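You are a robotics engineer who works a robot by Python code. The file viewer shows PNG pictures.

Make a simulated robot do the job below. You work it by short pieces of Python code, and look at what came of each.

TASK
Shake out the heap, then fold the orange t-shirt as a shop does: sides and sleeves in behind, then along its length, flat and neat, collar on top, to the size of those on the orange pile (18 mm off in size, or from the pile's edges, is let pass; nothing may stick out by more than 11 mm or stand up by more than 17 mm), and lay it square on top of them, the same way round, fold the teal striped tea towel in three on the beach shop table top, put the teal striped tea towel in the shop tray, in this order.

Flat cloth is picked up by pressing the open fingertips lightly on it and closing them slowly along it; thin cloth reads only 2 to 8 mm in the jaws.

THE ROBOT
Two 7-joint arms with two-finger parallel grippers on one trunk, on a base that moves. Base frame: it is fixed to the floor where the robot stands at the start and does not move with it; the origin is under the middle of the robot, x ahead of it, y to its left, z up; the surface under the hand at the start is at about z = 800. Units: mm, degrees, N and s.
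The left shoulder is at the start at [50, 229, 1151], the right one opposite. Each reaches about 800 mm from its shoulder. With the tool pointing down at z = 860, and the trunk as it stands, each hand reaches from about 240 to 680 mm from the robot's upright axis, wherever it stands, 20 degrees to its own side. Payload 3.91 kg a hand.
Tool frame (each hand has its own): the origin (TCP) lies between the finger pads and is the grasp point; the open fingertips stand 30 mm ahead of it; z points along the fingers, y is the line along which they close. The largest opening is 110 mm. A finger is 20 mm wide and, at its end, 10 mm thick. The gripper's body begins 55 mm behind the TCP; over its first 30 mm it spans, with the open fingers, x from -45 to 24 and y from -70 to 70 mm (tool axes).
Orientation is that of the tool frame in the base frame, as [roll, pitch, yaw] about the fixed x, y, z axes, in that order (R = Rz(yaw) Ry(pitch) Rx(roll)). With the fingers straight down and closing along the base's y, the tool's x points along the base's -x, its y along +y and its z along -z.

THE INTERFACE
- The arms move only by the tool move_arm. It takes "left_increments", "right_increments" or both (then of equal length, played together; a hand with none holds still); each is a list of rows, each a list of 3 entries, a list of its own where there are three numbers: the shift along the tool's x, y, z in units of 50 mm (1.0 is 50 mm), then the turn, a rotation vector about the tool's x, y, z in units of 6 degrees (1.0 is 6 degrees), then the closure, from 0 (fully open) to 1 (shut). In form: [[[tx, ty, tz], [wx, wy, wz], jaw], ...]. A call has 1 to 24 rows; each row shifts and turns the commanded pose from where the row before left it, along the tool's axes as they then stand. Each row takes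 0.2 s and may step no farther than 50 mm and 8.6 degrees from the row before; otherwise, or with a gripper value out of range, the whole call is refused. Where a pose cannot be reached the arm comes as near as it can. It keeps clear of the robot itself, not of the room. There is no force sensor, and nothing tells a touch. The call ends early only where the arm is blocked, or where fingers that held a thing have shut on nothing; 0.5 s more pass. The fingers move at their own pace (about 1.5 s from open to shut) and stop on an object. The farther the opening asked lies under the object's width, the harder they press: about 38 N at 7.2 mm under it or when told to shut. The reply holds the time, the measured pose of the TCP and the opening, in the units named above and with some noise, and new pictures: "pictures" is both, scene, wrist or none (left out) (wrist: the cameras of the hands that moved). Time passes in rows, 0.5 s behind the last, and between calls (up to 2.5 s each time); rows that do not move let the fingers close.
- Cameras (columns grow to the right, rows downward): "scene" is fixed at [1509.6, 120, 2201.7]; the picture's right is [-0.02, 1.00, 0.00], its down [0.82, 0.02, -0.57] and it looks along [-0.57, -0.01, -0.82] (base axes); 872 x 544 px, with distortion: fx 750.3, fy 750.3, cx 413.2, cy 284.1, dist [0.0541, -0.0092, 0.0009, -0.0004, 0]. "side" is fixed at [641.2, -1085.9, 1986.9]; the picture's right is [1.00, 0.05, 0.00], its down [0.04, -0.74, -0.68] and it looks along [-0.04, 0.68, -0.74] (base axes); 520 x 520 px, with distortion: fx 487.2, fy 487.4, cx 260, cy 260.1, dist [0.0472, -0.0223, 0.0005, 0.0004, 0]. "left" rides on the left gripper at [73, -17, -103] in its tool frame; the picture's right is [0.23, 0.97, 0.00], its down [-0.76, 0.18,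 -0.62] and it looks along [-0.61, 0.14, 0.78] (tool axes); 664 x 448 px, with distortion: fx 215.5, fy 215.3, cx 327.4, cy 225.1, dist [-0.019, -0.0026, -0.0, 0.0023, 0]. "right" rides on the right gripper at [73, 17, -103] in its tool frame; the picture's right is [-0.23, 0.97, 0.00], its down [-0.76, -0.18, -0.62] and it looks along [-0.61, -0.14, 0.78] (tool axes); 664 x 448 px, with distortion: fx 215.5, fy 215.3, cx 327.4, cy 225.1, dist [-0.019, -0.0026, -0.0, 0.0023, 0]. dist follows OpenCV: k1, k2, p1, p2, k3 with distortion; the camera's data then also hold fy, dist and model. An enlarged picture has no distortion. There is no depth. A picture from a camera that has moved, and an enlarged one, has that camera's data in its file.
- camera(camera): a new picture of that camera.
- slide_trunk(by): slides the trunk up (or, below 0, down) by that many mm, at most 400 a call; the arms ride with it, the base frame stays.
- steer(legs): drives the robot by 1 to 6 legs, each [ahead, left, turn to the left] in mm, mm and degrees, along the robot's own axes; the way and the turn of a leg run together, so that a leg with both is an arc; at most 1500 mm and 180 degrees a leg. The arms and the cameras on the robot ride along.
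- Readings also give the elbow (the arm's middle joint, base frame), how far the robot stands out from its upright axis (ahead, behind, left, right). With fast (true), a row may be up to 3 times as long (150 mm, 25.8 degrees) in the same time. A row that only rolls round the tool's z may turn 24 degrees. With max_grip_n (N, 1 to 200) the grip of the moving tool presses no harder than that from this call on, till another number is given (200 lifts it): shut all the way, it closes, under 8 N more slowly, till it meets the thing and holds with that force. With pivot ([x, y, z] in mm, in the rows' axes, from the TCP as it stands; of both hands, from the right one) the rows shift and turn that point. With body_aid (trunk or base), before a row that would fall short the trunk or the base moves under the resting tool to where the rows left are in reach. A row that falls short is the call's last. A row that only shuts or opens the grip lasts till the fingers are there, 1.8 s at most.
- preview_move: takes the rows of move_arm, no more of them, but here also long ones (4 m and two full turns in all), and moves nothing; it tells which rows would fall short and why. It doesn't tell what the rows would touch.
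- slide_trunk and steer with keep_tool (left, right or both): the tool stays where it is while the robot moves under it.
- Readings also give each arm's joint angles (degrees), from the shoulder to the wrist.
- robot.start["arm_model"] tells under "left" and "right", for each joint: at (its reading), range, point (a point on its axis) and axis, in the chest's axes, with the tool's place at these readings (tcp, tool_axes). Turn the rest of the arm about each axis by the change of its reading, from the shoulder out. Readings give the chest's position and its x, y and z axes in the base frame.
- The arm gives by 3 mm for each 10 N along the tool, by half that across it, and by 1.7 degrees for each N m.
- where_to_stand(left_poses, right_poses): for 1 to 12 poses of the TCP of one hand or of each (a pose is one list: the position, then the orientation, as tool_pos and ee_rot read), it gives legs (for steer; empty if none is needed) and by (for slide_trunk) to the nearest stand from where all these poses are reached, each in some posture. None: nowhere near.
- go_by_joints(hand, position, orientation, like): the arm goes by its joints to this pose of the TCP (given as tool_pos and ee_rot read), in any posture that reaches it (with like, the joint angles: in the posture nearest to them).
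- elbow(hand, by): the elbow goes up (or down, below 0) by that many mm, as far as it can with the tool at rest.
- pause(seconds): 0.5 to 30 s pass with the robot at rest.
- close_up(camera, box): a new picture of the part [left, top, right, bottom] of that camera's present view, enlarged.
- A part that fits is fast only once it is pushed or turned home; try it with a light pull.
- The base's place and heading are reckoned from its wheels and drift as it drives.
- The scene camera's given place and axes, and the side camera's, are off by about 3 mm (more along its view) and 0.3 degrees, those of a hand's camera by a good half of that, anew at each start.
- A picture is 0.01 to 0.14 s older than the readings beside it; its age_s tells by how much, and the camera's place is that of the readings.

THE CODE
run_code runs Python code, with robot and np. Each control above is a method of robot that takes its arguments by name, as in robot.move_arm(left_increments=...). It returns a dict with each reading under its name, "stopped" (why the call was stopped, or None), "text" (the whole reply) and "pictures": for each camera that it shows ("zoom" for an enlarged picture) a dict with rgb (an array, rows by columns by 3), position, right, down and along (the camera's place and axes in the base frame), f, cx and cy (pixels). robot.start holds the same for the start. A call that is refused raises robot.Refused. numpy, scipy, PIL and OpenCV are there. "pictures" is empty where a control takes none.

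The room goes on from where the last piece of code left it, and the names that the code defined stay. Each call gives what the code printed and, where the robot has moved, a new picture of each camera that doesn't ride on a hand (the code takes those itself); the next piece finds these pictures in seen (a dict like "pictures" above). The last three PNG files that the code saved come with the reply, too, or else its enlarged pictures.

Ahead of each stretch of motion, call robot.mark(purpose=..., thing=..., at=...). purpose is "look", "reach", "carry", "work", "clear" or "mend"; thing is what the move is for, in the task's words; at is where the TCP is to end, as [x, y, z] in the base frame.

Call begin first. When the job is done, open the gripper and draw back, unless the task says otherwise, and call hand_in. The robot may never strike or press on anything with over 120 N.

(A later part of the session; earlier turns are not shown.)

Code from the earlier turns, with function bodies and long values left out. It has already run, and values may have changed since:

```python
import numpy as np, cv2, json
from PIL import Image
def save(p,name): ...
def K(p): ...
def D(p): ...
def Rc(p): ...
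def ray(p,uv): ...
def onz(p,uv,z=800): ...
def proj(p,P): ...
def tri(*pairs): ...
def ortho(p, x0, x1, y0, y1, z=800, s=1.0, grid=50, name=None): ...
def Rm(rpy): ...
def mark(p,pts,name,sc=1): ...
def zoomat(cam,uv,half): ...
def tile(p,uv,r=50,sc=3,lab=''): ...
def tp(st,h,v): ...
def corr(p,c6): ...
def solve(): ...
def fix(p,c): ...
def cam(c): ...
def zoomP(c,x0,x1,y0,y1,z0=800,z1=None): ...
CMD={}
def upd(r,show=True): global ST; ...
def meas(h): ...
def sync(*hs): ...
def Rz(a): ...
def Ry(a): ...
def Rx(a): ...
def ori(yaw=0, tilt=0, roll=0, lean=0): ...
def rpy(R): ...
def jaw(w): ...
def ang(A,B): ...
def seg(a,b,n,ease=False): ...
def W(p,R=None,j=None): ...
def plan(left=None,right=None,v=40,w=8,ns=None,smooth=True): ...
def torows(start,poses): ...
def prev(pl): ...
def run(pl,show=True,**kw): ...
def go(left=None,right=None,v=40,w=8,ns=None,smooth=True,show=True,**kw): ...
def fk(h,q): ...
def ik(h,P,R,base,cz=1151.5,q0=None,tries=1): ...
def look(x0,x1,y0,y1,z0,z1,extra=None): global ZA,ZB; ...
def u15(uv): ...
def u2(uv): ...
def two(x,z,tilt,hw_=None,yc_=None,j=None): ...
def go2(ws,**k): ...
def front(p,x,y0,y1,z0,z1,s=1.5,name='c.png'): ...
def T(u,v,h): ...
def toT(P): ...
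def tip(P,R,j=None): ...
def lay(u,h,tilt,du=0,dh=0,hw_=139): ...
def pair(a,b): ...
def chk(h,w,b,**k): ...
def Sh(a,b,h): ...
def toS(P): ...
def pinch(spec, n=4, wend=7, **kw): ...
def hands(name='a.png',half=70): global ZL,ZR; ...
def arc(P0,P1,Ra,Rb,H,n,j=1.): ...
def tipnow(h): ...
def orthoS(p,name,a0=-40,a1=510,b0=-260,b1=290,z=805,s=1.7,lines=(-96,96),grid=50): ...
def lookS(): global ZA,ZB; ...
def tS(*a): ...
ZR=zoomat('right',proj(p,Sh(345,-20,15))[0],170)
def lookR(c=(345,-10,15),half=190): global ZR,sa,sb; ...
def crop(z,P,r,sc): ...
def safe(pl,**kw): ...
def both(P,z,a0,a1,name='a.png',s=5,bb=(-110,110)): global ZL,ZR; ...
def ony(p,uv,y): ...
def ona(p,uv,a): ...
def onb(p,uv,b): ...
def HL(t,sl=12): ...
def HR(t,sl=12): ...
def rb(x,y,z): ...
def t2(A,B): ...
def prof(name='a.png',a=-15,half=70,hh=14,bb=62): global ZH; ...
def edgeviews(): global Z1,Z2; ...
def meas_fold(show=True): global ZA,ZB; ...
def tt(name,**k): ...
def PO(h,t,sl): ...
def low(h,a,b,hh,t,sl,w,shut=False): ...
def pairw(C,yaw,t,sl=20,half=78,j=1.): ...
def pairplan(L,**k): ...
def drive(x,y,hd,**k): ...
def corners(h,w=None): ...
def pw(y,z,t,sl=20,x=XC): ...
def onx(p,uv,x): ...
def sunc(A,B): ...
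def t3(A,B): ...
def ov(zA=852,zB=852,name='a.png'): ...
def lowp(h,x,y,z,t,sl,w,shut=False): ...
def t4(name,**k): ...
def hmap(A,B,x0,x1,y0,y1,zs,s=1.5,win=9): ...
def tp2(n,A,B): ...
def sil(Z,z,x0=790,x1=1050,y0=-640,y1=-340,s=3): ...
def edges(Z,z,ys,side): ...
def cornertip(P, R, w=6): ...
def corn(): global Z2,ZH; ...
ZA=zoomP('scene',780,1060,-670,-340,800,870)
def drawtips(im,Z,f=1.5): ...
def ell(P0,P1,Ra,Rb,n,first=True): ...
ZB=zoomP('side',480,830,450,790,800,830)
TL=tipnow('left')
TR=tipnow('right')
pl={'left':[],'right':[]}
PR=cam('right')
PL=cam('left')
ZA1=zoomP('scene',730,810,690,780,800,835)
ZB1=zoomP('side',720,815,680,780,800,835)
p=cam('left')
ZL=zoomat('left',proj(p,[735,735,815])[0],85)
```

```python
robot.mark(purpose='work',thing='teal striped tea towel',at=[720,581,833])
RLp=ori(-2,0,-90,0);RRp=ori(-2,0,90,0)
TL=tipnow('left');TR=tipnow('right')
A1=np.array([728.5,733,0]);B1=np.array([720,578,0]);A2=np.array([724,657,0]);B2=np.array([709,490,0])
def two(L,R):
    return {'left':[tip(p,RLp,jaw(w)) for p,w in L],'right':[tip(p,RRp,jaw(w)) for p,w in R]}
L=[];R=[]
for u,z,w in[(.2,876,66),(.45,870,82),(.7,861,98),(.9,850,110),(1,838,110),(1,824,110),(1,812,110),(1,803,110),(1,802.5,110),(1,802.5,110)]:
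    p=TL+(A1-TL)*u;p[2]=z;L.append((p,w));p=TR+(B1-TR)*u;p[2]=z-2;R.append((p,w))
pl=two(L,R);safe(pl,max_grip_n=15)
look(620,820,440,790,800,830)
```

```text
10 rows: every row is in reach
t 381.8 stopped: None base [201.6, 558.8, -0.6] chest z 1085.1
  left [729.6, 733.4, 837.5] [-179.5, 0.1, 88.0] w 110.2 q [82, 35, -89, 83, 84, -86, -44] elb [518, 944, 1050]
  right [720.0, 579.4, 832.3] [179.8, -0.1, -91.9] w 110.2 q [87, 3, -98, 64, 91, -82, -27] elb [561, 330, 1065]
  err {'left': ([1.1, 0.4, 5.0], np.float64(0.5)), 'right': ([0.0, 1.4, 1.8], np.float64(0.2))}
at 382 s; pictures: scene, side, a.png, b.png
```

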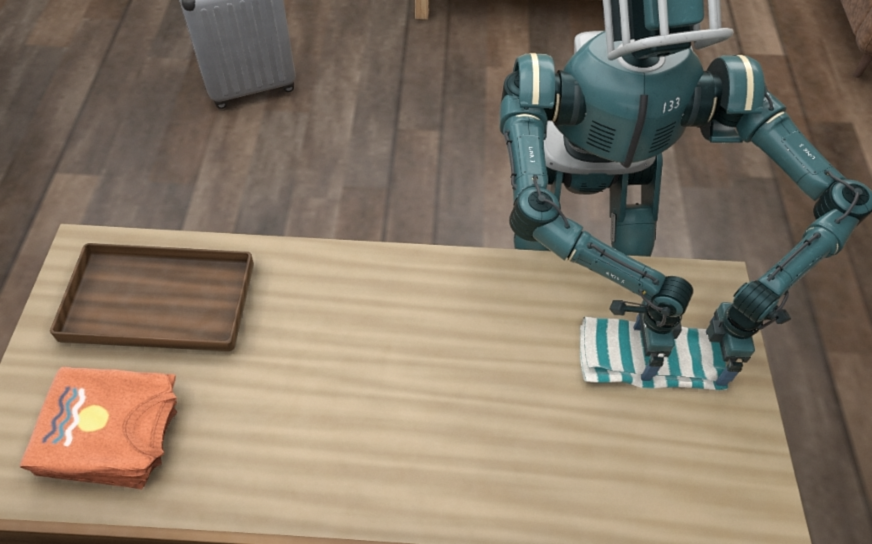

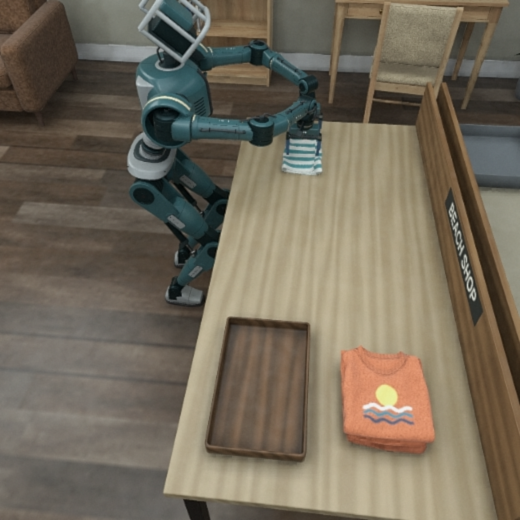

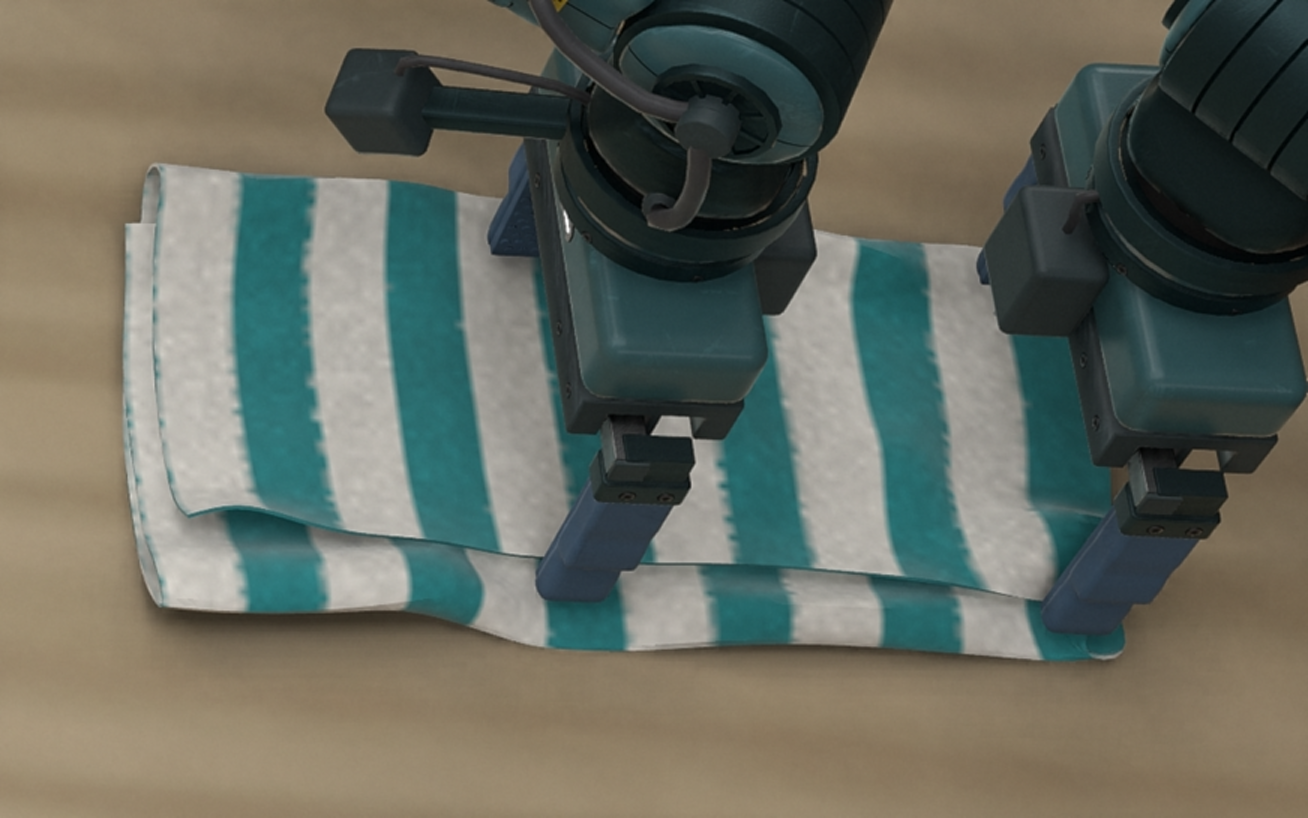

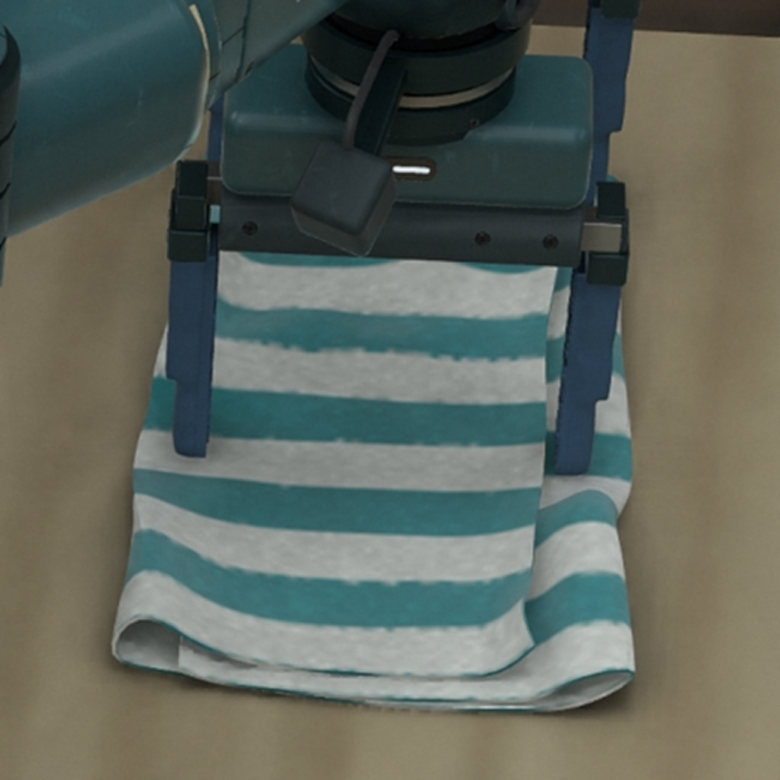

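```python
L=[];R=[]
for u,z in[(0,814),(.04,829),(.25,842),(.5,846),(.75,842),(.96,830),(1,816),(1,804),(1,803.5),(1,803.5),(1,803.5),(1,815),(1,835),(1,852)]:
    p=A1+(A2-A1)*u;p[2]=z;L.append((p,110));p=B1+(B2-B1)*u;p[2]=z-2.5;R.append((p,110))
pl=two(L,R);safe(pl,max_grip_n=15)
look(620,820,440,790,800,830)
PR=cam('right');PL=cam('left')
Image.fromarray(cv2.resize(np.vstack([PR['rgb'][:300],PL['rgb'][:300]]),None,fx=2,fy=2,interpolation=cv2.INTER_CUBIC)).save('c.png')
```

```text
14 rows: every row is in reach
t 385.0 stopped: None base [201.6, 558.8, -0.6] chest z 1083.0
  left [724.6, 657.9, 883.0] [180.0, 0.0, 87.9] w 110.2 q [86, 25, -86, 82, 86, -92, -35] elb [543, 897, 1066]
  right [709.5, 491.1, 879.2] [179.9, -0.2, -91.9] w 110.2 q [92, 20, -95, 82, 92, -86, -27] elb [548, 239, 1092]
  err {'left': ([0.6, 0.9, 1.0], np.float64(0.1)), 'right': ([0.5, 1.1, 0.2], np.float64(0.2))}
at 385 s; pictures: scene, side, a.png, b.png, c.png
```

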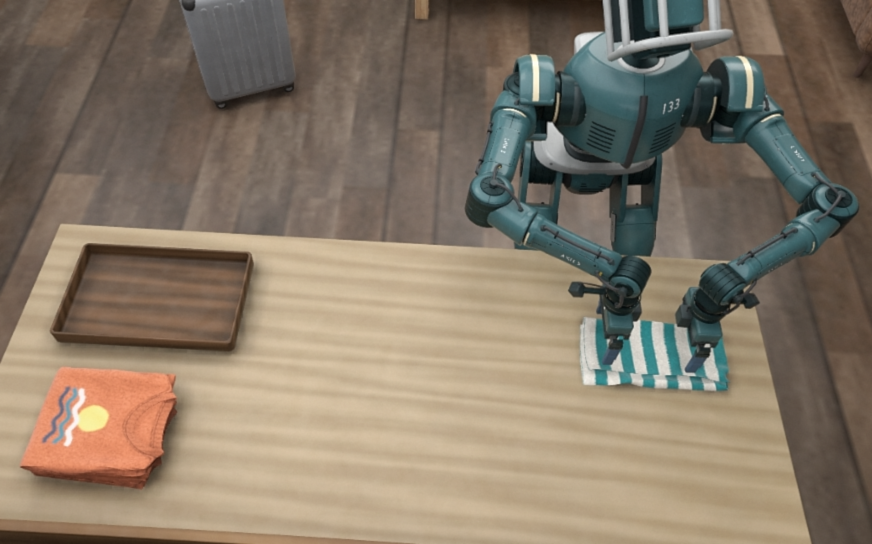

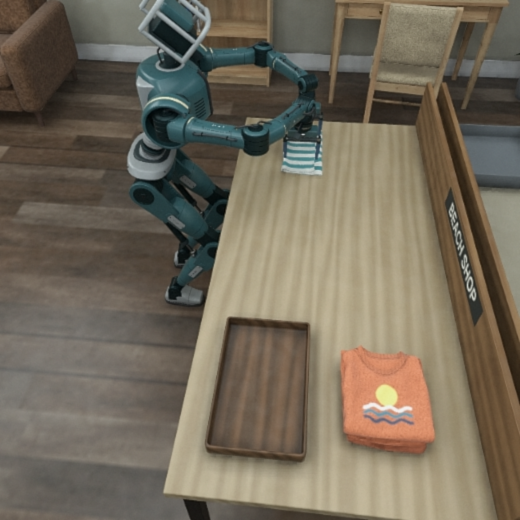

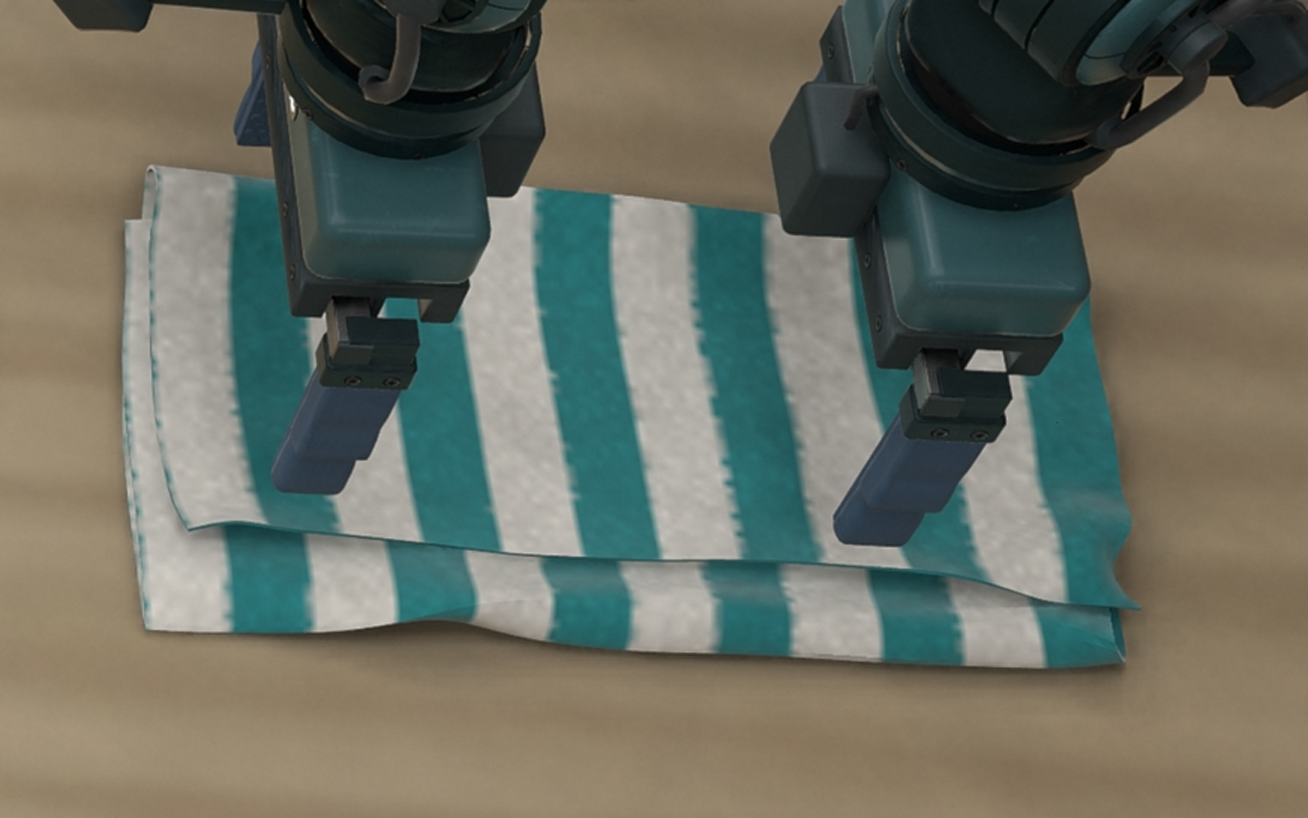

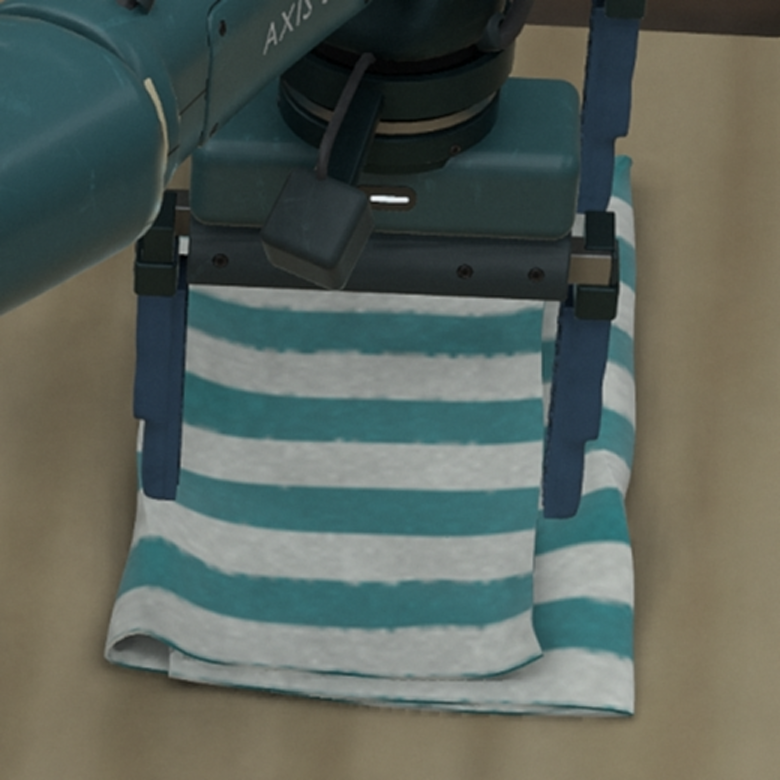

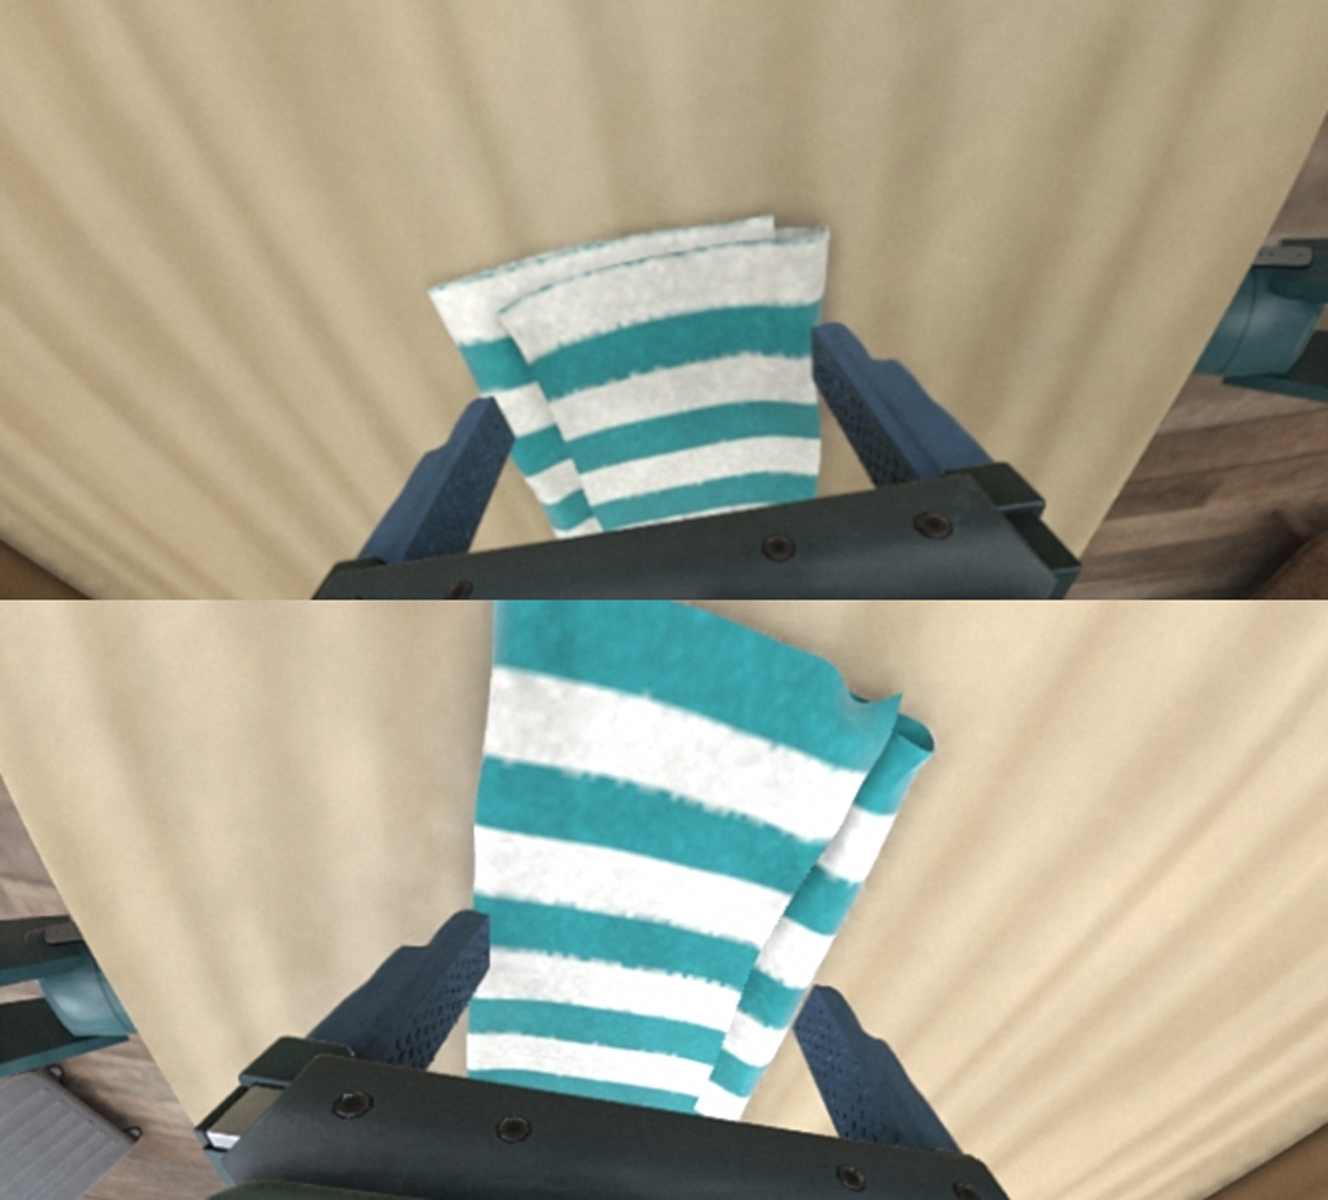

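```python
robot.mark(purpose='reach',thing='teal striped tea towel',at=[654,497,833])
RL4=ori(-5,1.3,-90,0);RR4=ori(-3,1.3,90,0)
pl=plan(left=[tip([690,700,856],RL4,jaw(76)),tip([670,717,848],RL4,jaw(50)),tip([668,718,832],RL4,jaw(43))],right=[tip([678,494,852],RR4,jaw(78)),tip([656,497,846],RR4,jaw(54)),tip([654,497,830],RR4,jaw(48))],ns=[3,2,2])
safe(pl,max_grip_n=15)
look(620,820,440,790,800,830)
PR=cam('right');PL=cam('left')
ortho(PR,600,710,440,550,808,5.0,10,'c.png');A_=np.array(Image.open('c.png'));ortho(PL,600,710,670,780,808,5.0,10,'c.png')
Image.fromarray(np.hstack([A_,np.array(Image.open('c.png'))])).save('c.png')
```

```text
7 rows: every row is in reach
t 387.0 stopped: None base [201.6, 558.8, -0.6] chest z 1084.1
  left [667.6, 718.5, 862.2] [178.9, 0.0, 84.9] w 74.1 q [84, 41, -89, 102, 84, -88, -34] elb [501, 972, 1061]
  right [654.2, 497.7, 859.6] [-178.6, -0.1, -93.2] w 75.1 q [92, 24, -98, 97, 89, -82, -14] elb [542, 220, 1090]
  err {'left': ([0.3, 0.4, 0.2], np.float64(0.2)), 'right': ([0.9, 0.7, -0.4], np.float64(0.2))}
at 388 s; pictures: scene, side, a.png, b.png, c.png
```

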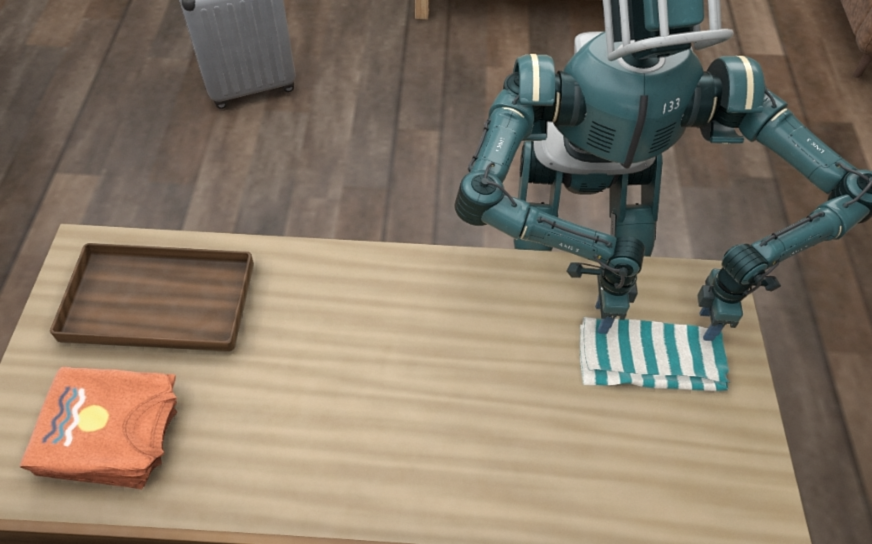

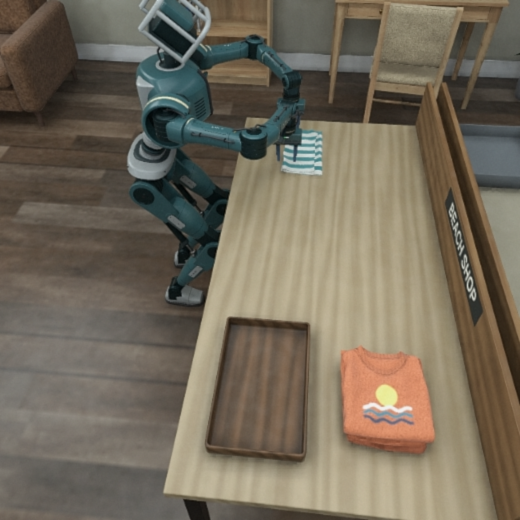

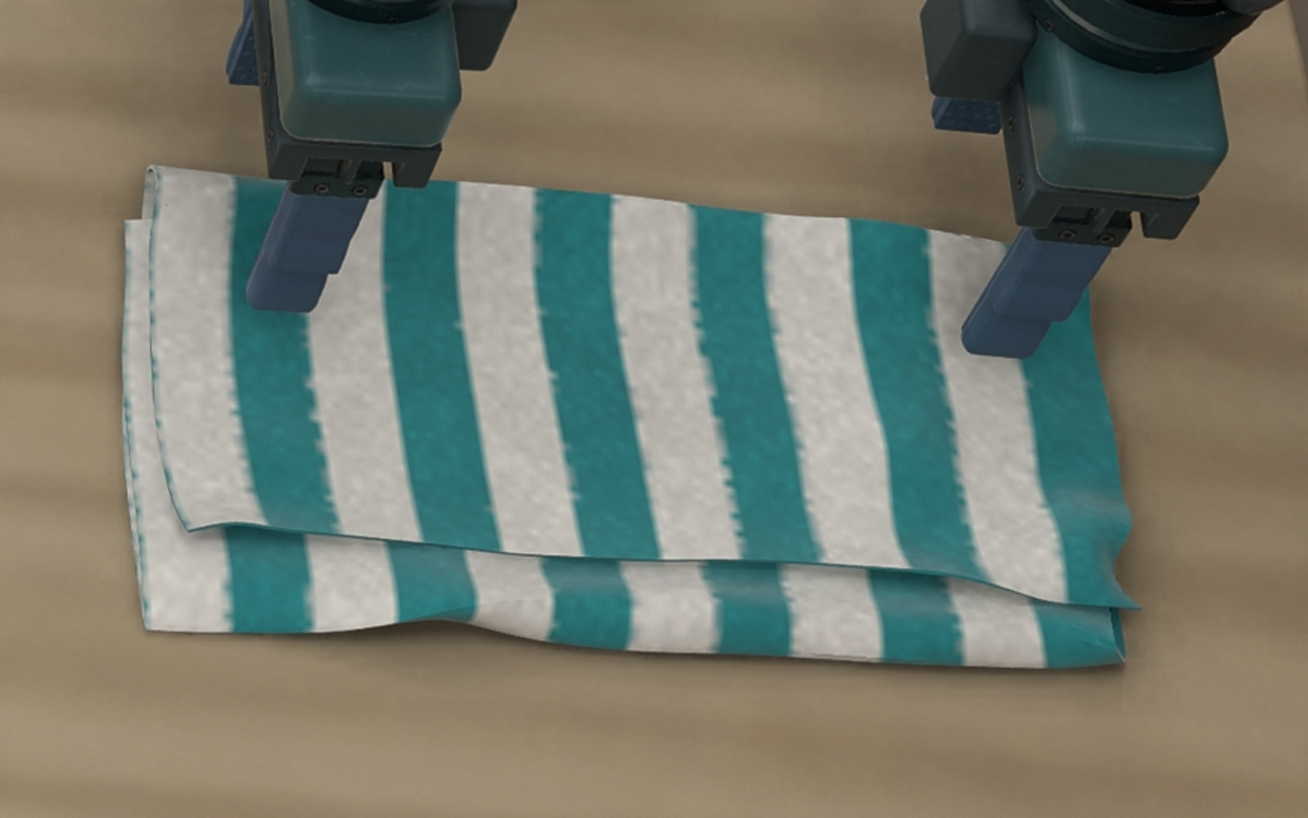

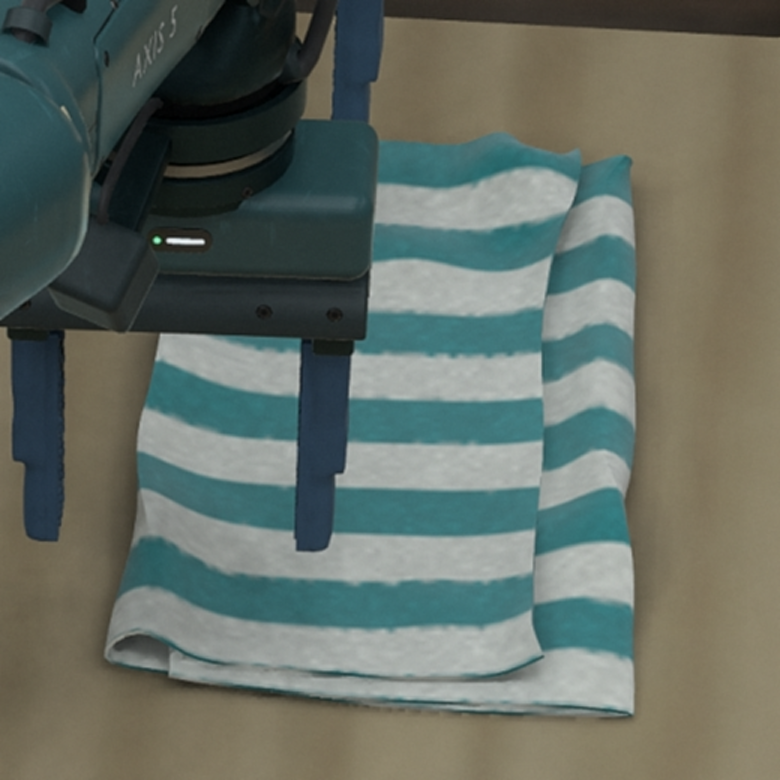

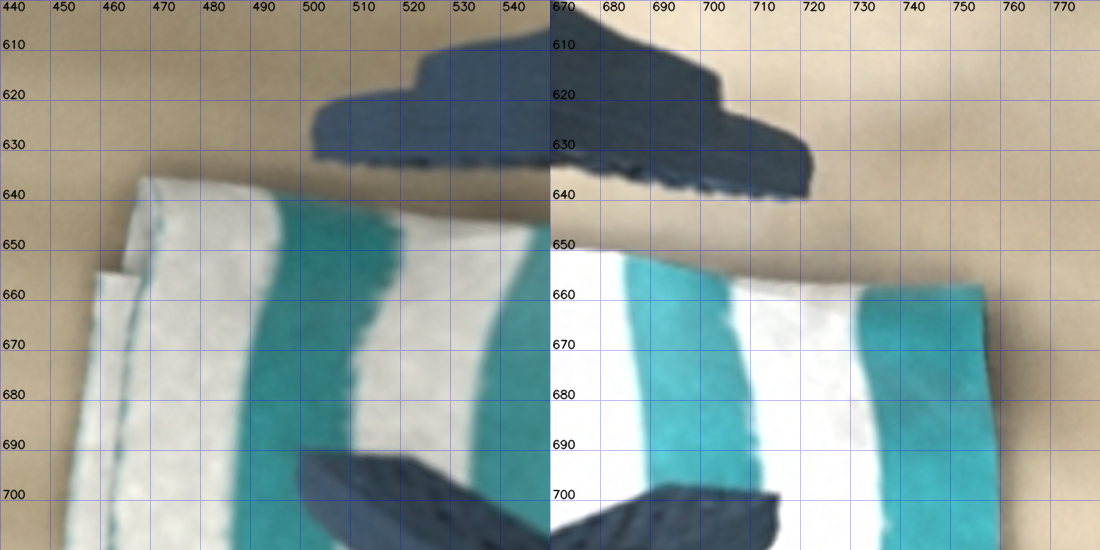

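```python
RL4=ori(-4,1.3,-90,0);RR4=ori(-5,1.3,90,0)
pl={'left':[tip([672,716.5,823],RL4,jaw(43)),tip([672.5,716,812],RL4,jaw(43)),tip([672.5,716,805],RL4,jaw(43)),tip([672.5,716,801.8],RL4,jaw(43))],
    'right':[tip([657,497,821],RR4,jaw(48)),tip([658,497,810],RR4,jaw(48)),tip([658,497,803],RR4,jaw(48)),tip([658,497,799.7],RR4,jaw(48))]}
safe(pl,max_grip_n=15)
hands('a.png',85)
TRa=zoomP('scene',470,750,-660,-245,800,835);TRb=zoomP('side',470,750,-660,-245,800,835)
Image.fromarray(cv2.resize(TRa['rgb'],None,fx=1.5,fy=1.5,interpolation=cv2.INTER_CUBIC)).save('b.png');Image.fromarray(cv2.resize(TRb['rgb'],None,fx=1.5,fy=1.5,interpolation=cv2.INTER_CUBIC)).save('c.png')
```

```text
4 rows: every row is in reach
t 389.3 stopped: None base [201.6, 558.8, -0.6] chest z 1084.4
  left [672.8, 716.0, 834.8] [178.6, 0.0, 86.0] w 42.5 q [82, 40, -90, 99, 82, -85, -34] elb [503, 966, 1048]
  right [657.9, 497.9, 832.0] [-178.4, -0.1, -95.0] w 47.6 q [89, 23, -100, 95, 86, -80, -13] elb [543, 224, 1075]
  err {'left': ([1.0, -0.0, 3.0], np.float64(0.1)), 'right': ([0.6, 0.8, 2.3], np.float64(0.3))}
at 389 s; pictures: scene, side, a.png, b.png, c.png
```

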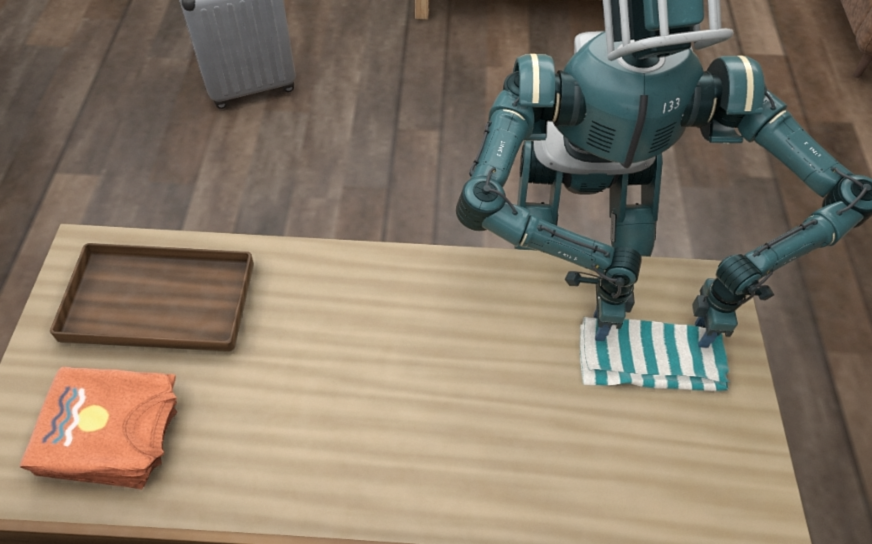

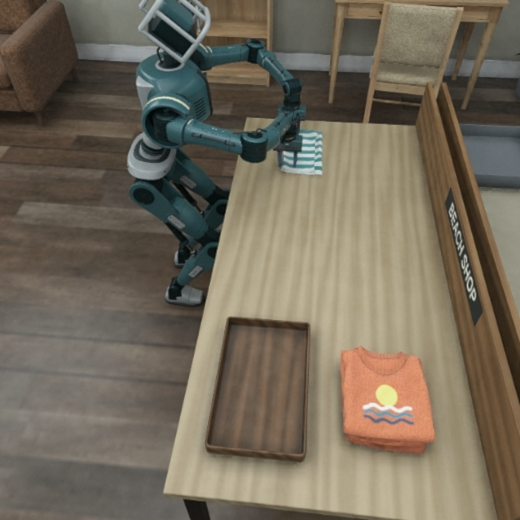

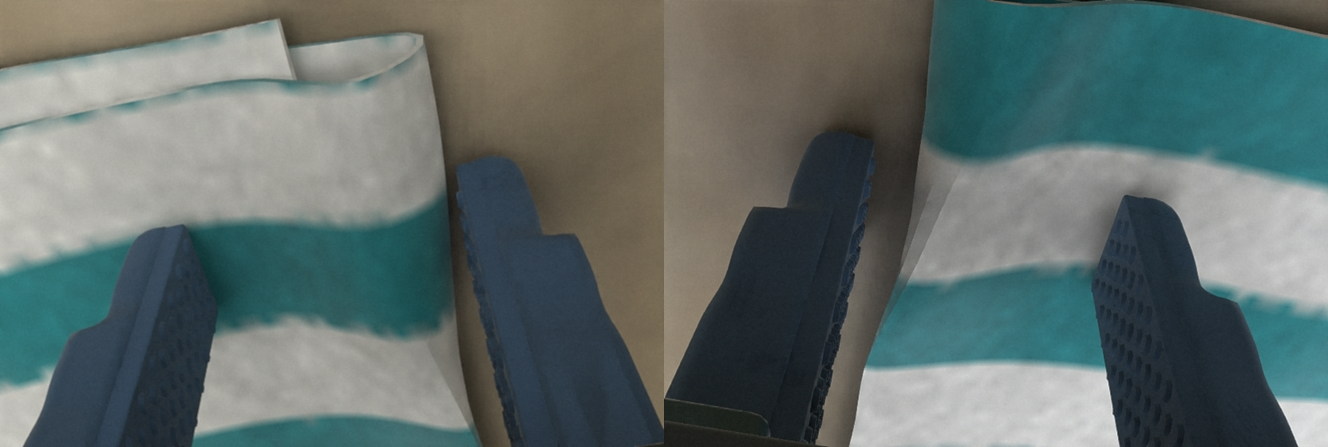

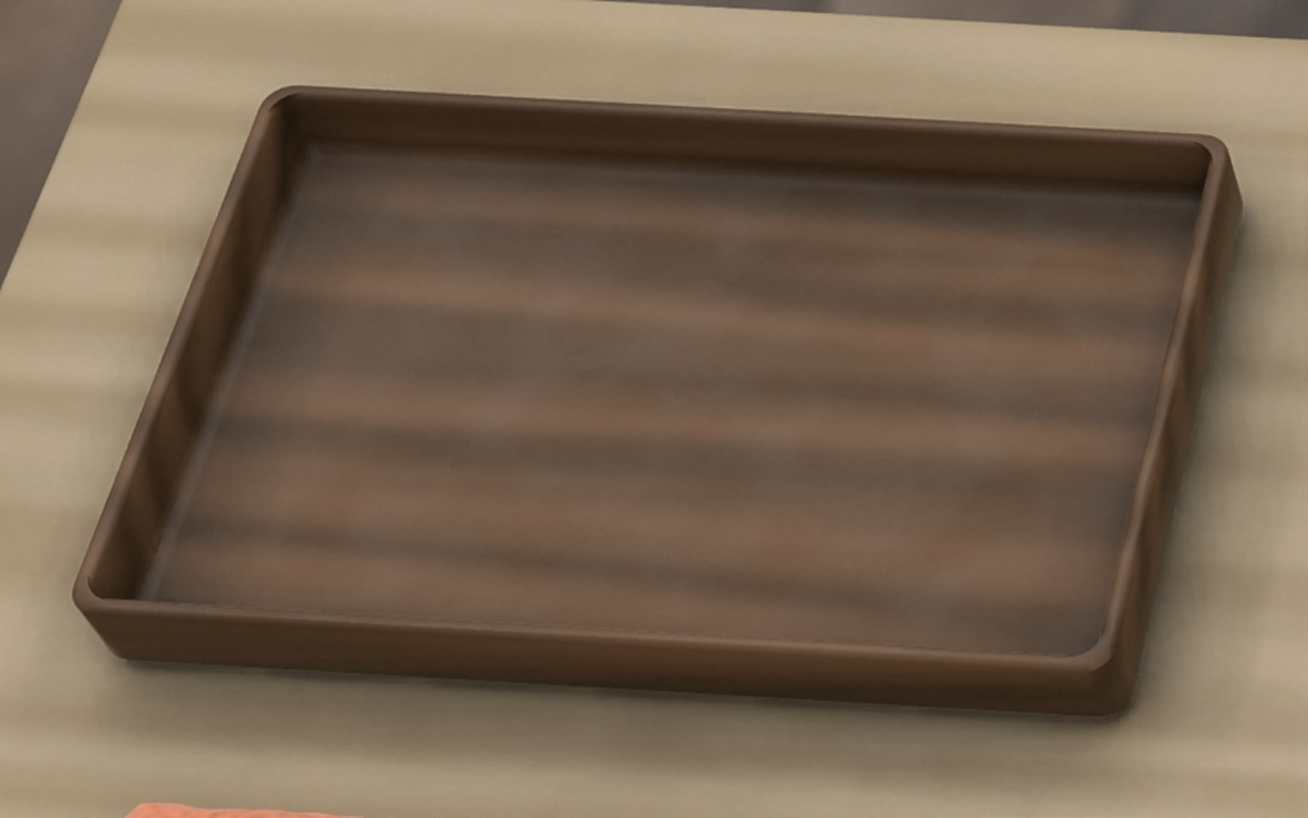

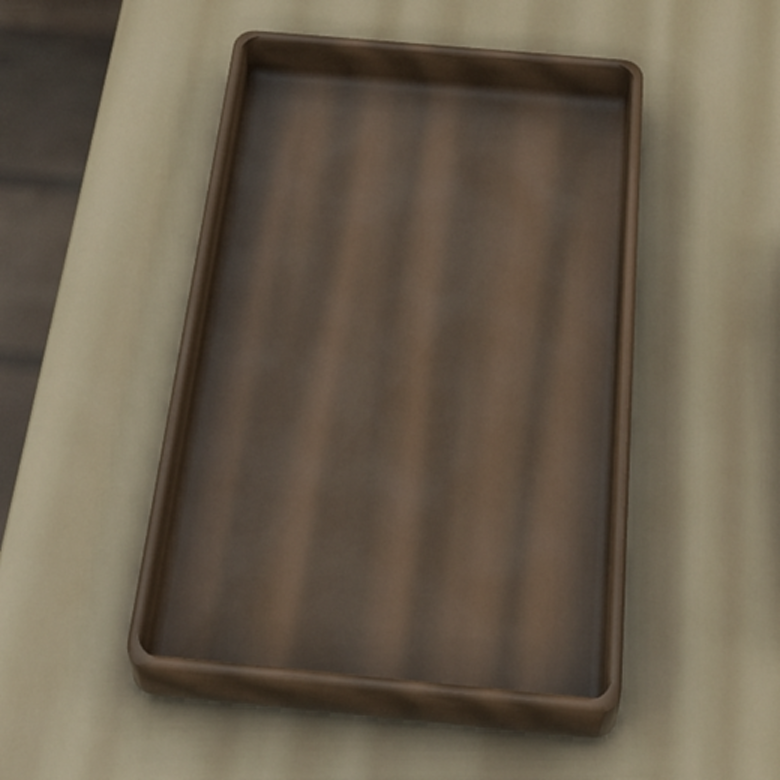

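```python
CMD['left']=(CMD['left'][0]+[0,0,.8],CMD['left'][1])
pinch({'left':1,'right':-1},n=8,wend=8,max_grip_n=15)
hands('a.png',70)
ZA=zoomP('scene',620,820,440,790,800,830);ZB=zoomP('side',620,820,440,790,800,830)
Image.fromarray(cv2.resize(ZA['rgb'],None,fx=1.5,fy=1.5,interpolation=cv2.INTER_CUBIC)).save('b.png');Image.fromarray(cv2.resize(ZB['rgb'],None,fx=1.5,fy=1.5,interpolation=cv2.INTER_CUBIC)).save('c.png')
for a,b in[((283,103),(143,652)),((1208,147),(246,42)),((1098,652),(630,70)),((92,590),(604,694))]:print('tray inner rim',tri((TRa,u15(a)),(TRb,u15(b))))
print('floor',onz(TRa,u15([[308,143],[150,596]]),805).round(1),onz(TRb,u15([[250,72],[622,99]]),805).round(1))
```

```text
t 391.9 stopped: None base [201.7, 558.8, -0.6] chest z 1084.2
  left [690.6, 714.9, 835.8] [178.6, 0.1, 85.8] w 4.1 q [82, 38, -89, 95, 82, -85, -36] elb [510, 957, 1047]
  right [678.4, 496.7, 832.4] [-178.7, 0.3, -94.9] w 12.9 q [88, 22, -99, 90, 87, -80, -17] elb [545, 229, 1073]
  err {'left': ([1.3, 0.1, 3.2], np.float64(0.2)), 'right': ([1.2, 1.4, 2.7], np.float64(0.3))}
tray inner rim (array([ 488.9, -631.9,  838.1]), [0.3, 0.3])
tray inner rim (array([ 503. , -269.4,  839.2]), [0.2, 0.2])
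tray inner rim (array([ 727.8, -276.3,  838.2]), [0.3, 0.3])
tray inner rim (array([ 711.7, -641. ,  840.9]), [0.0, 0.0])
floor [[ 484.  -635.2  805. ]
 [ 692.7 -639.   805. ]] [[ 503.7 -266.9  805. ]
 [ 725.7 -274.2  805. ]]
at 392 s; pictures: scene, side, a.png, b.png, c.png
```

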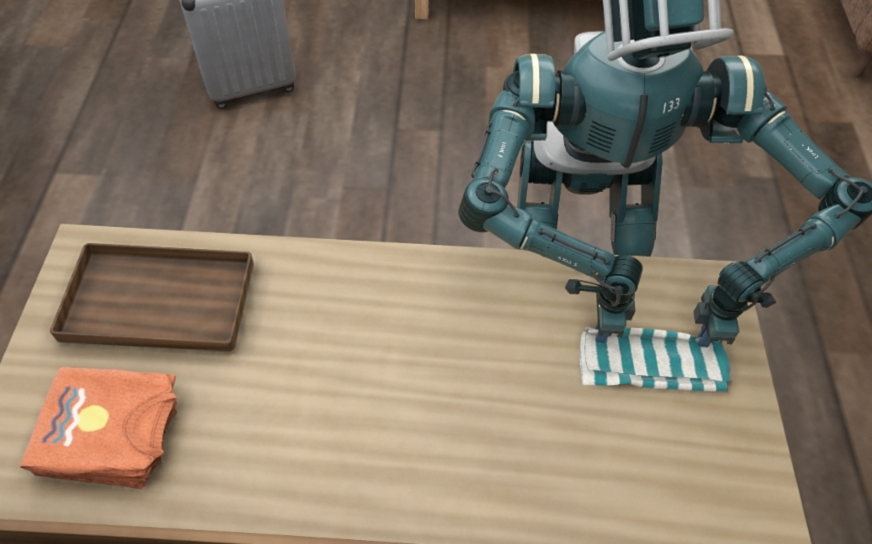

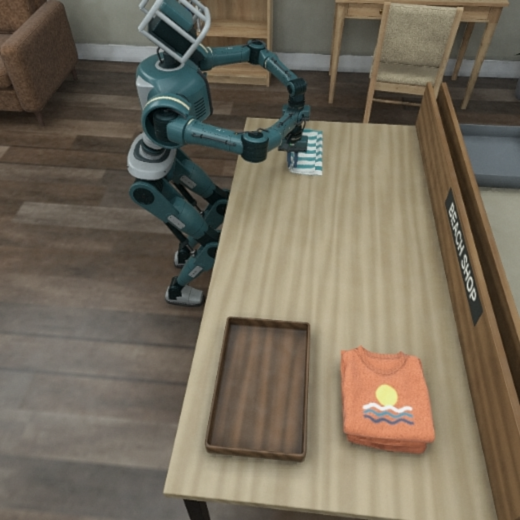

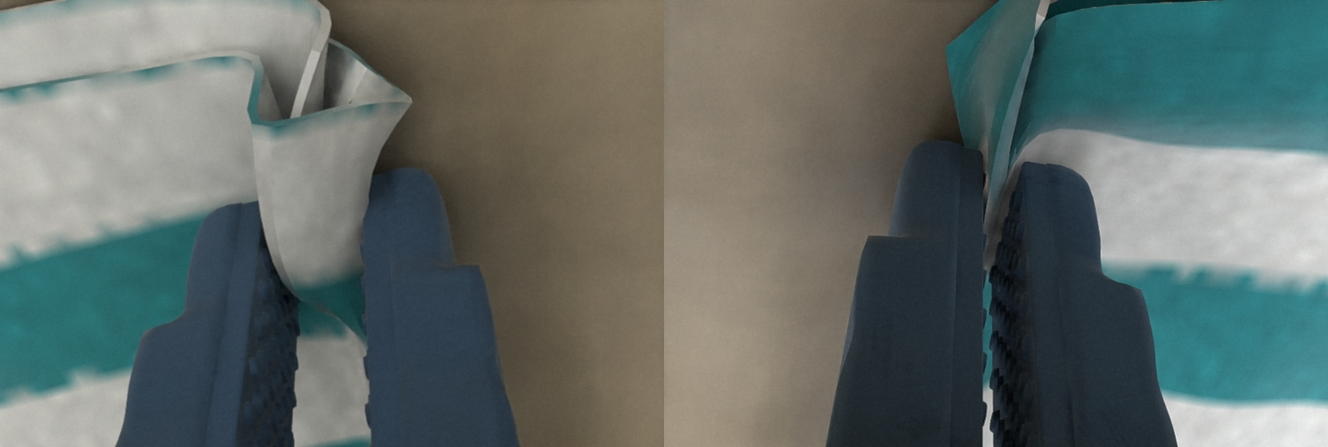

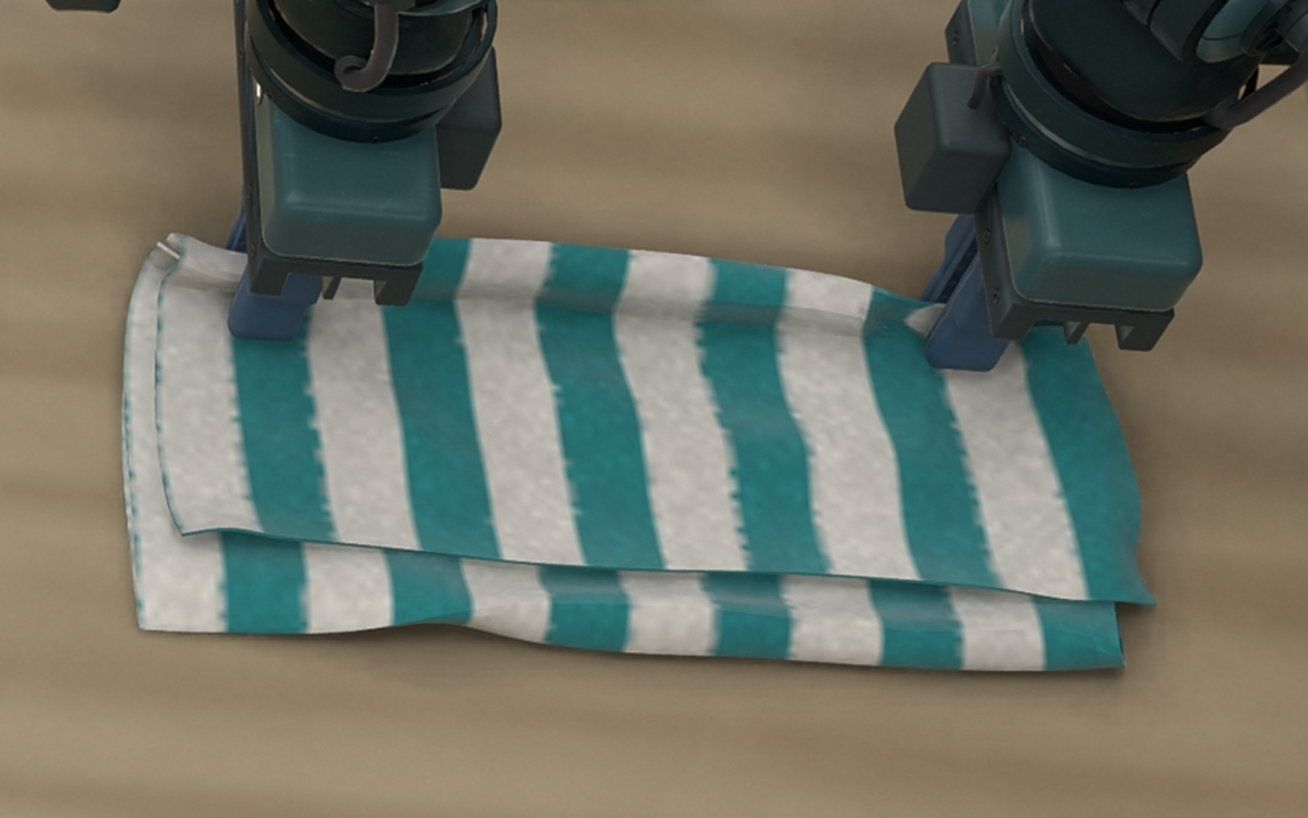

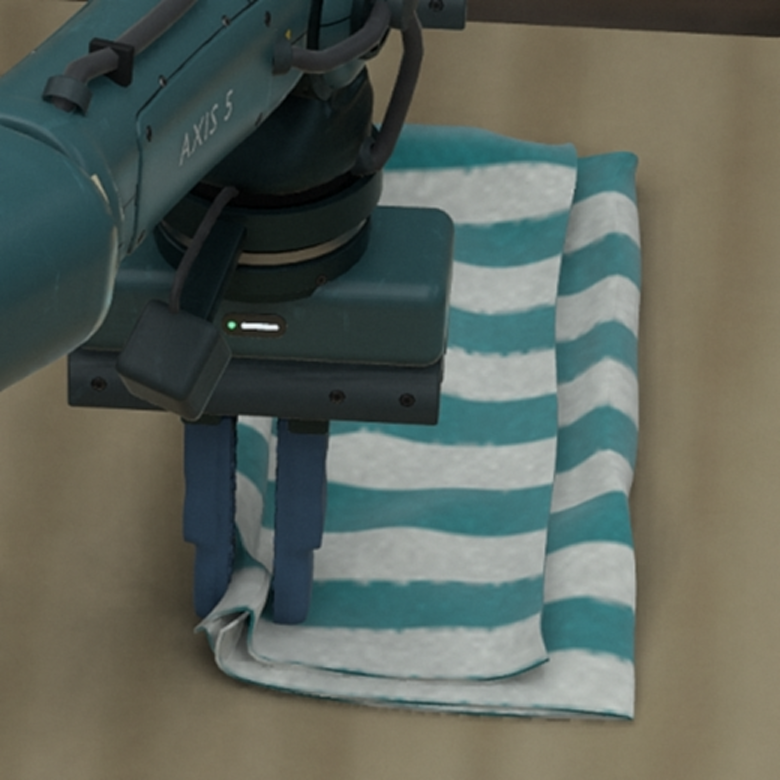

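```python
robot.mark(purpose='carry',thing='teal striped tea towel',at=[560,-565,850])
TL=tipnow('left');TR=tipnow('right')
pl={'left':[tip(TL+[0,0,dz],RL4,1.) for dz in(1,2,2.5,3)],'right':[tip(TR+[0,0,dz],RR4,1.) for dz in(1,2,2.5,3)]}
run(pl,max_grip_n=35)
hands('a.png',70)
```

```text
t 393.5 stopped: None base [201.6, 558.8, -0.6] chest z 1084.2
  left [689.9, 714.7, 836.3] [178.6, 0.2, 85.8] w 3.7 q [82, 38, -89, 95, 82, -85, -36] elb [509, 958, 1048]
  right [677.8, 496.6, 833.4] [-178.9, -0.1, -94.8] w 8.8 q [88, 22, -99, 90, 88, -80, -17] elb [545, 230, 1073]
  err {'left': ([0.6, -0.1, 0.7], np.float64(0.3)), 'right': ([0.6, 1.3, 0.7], np.float64(0.3))}
at 393 s; pictures: scene, side, a.png
```

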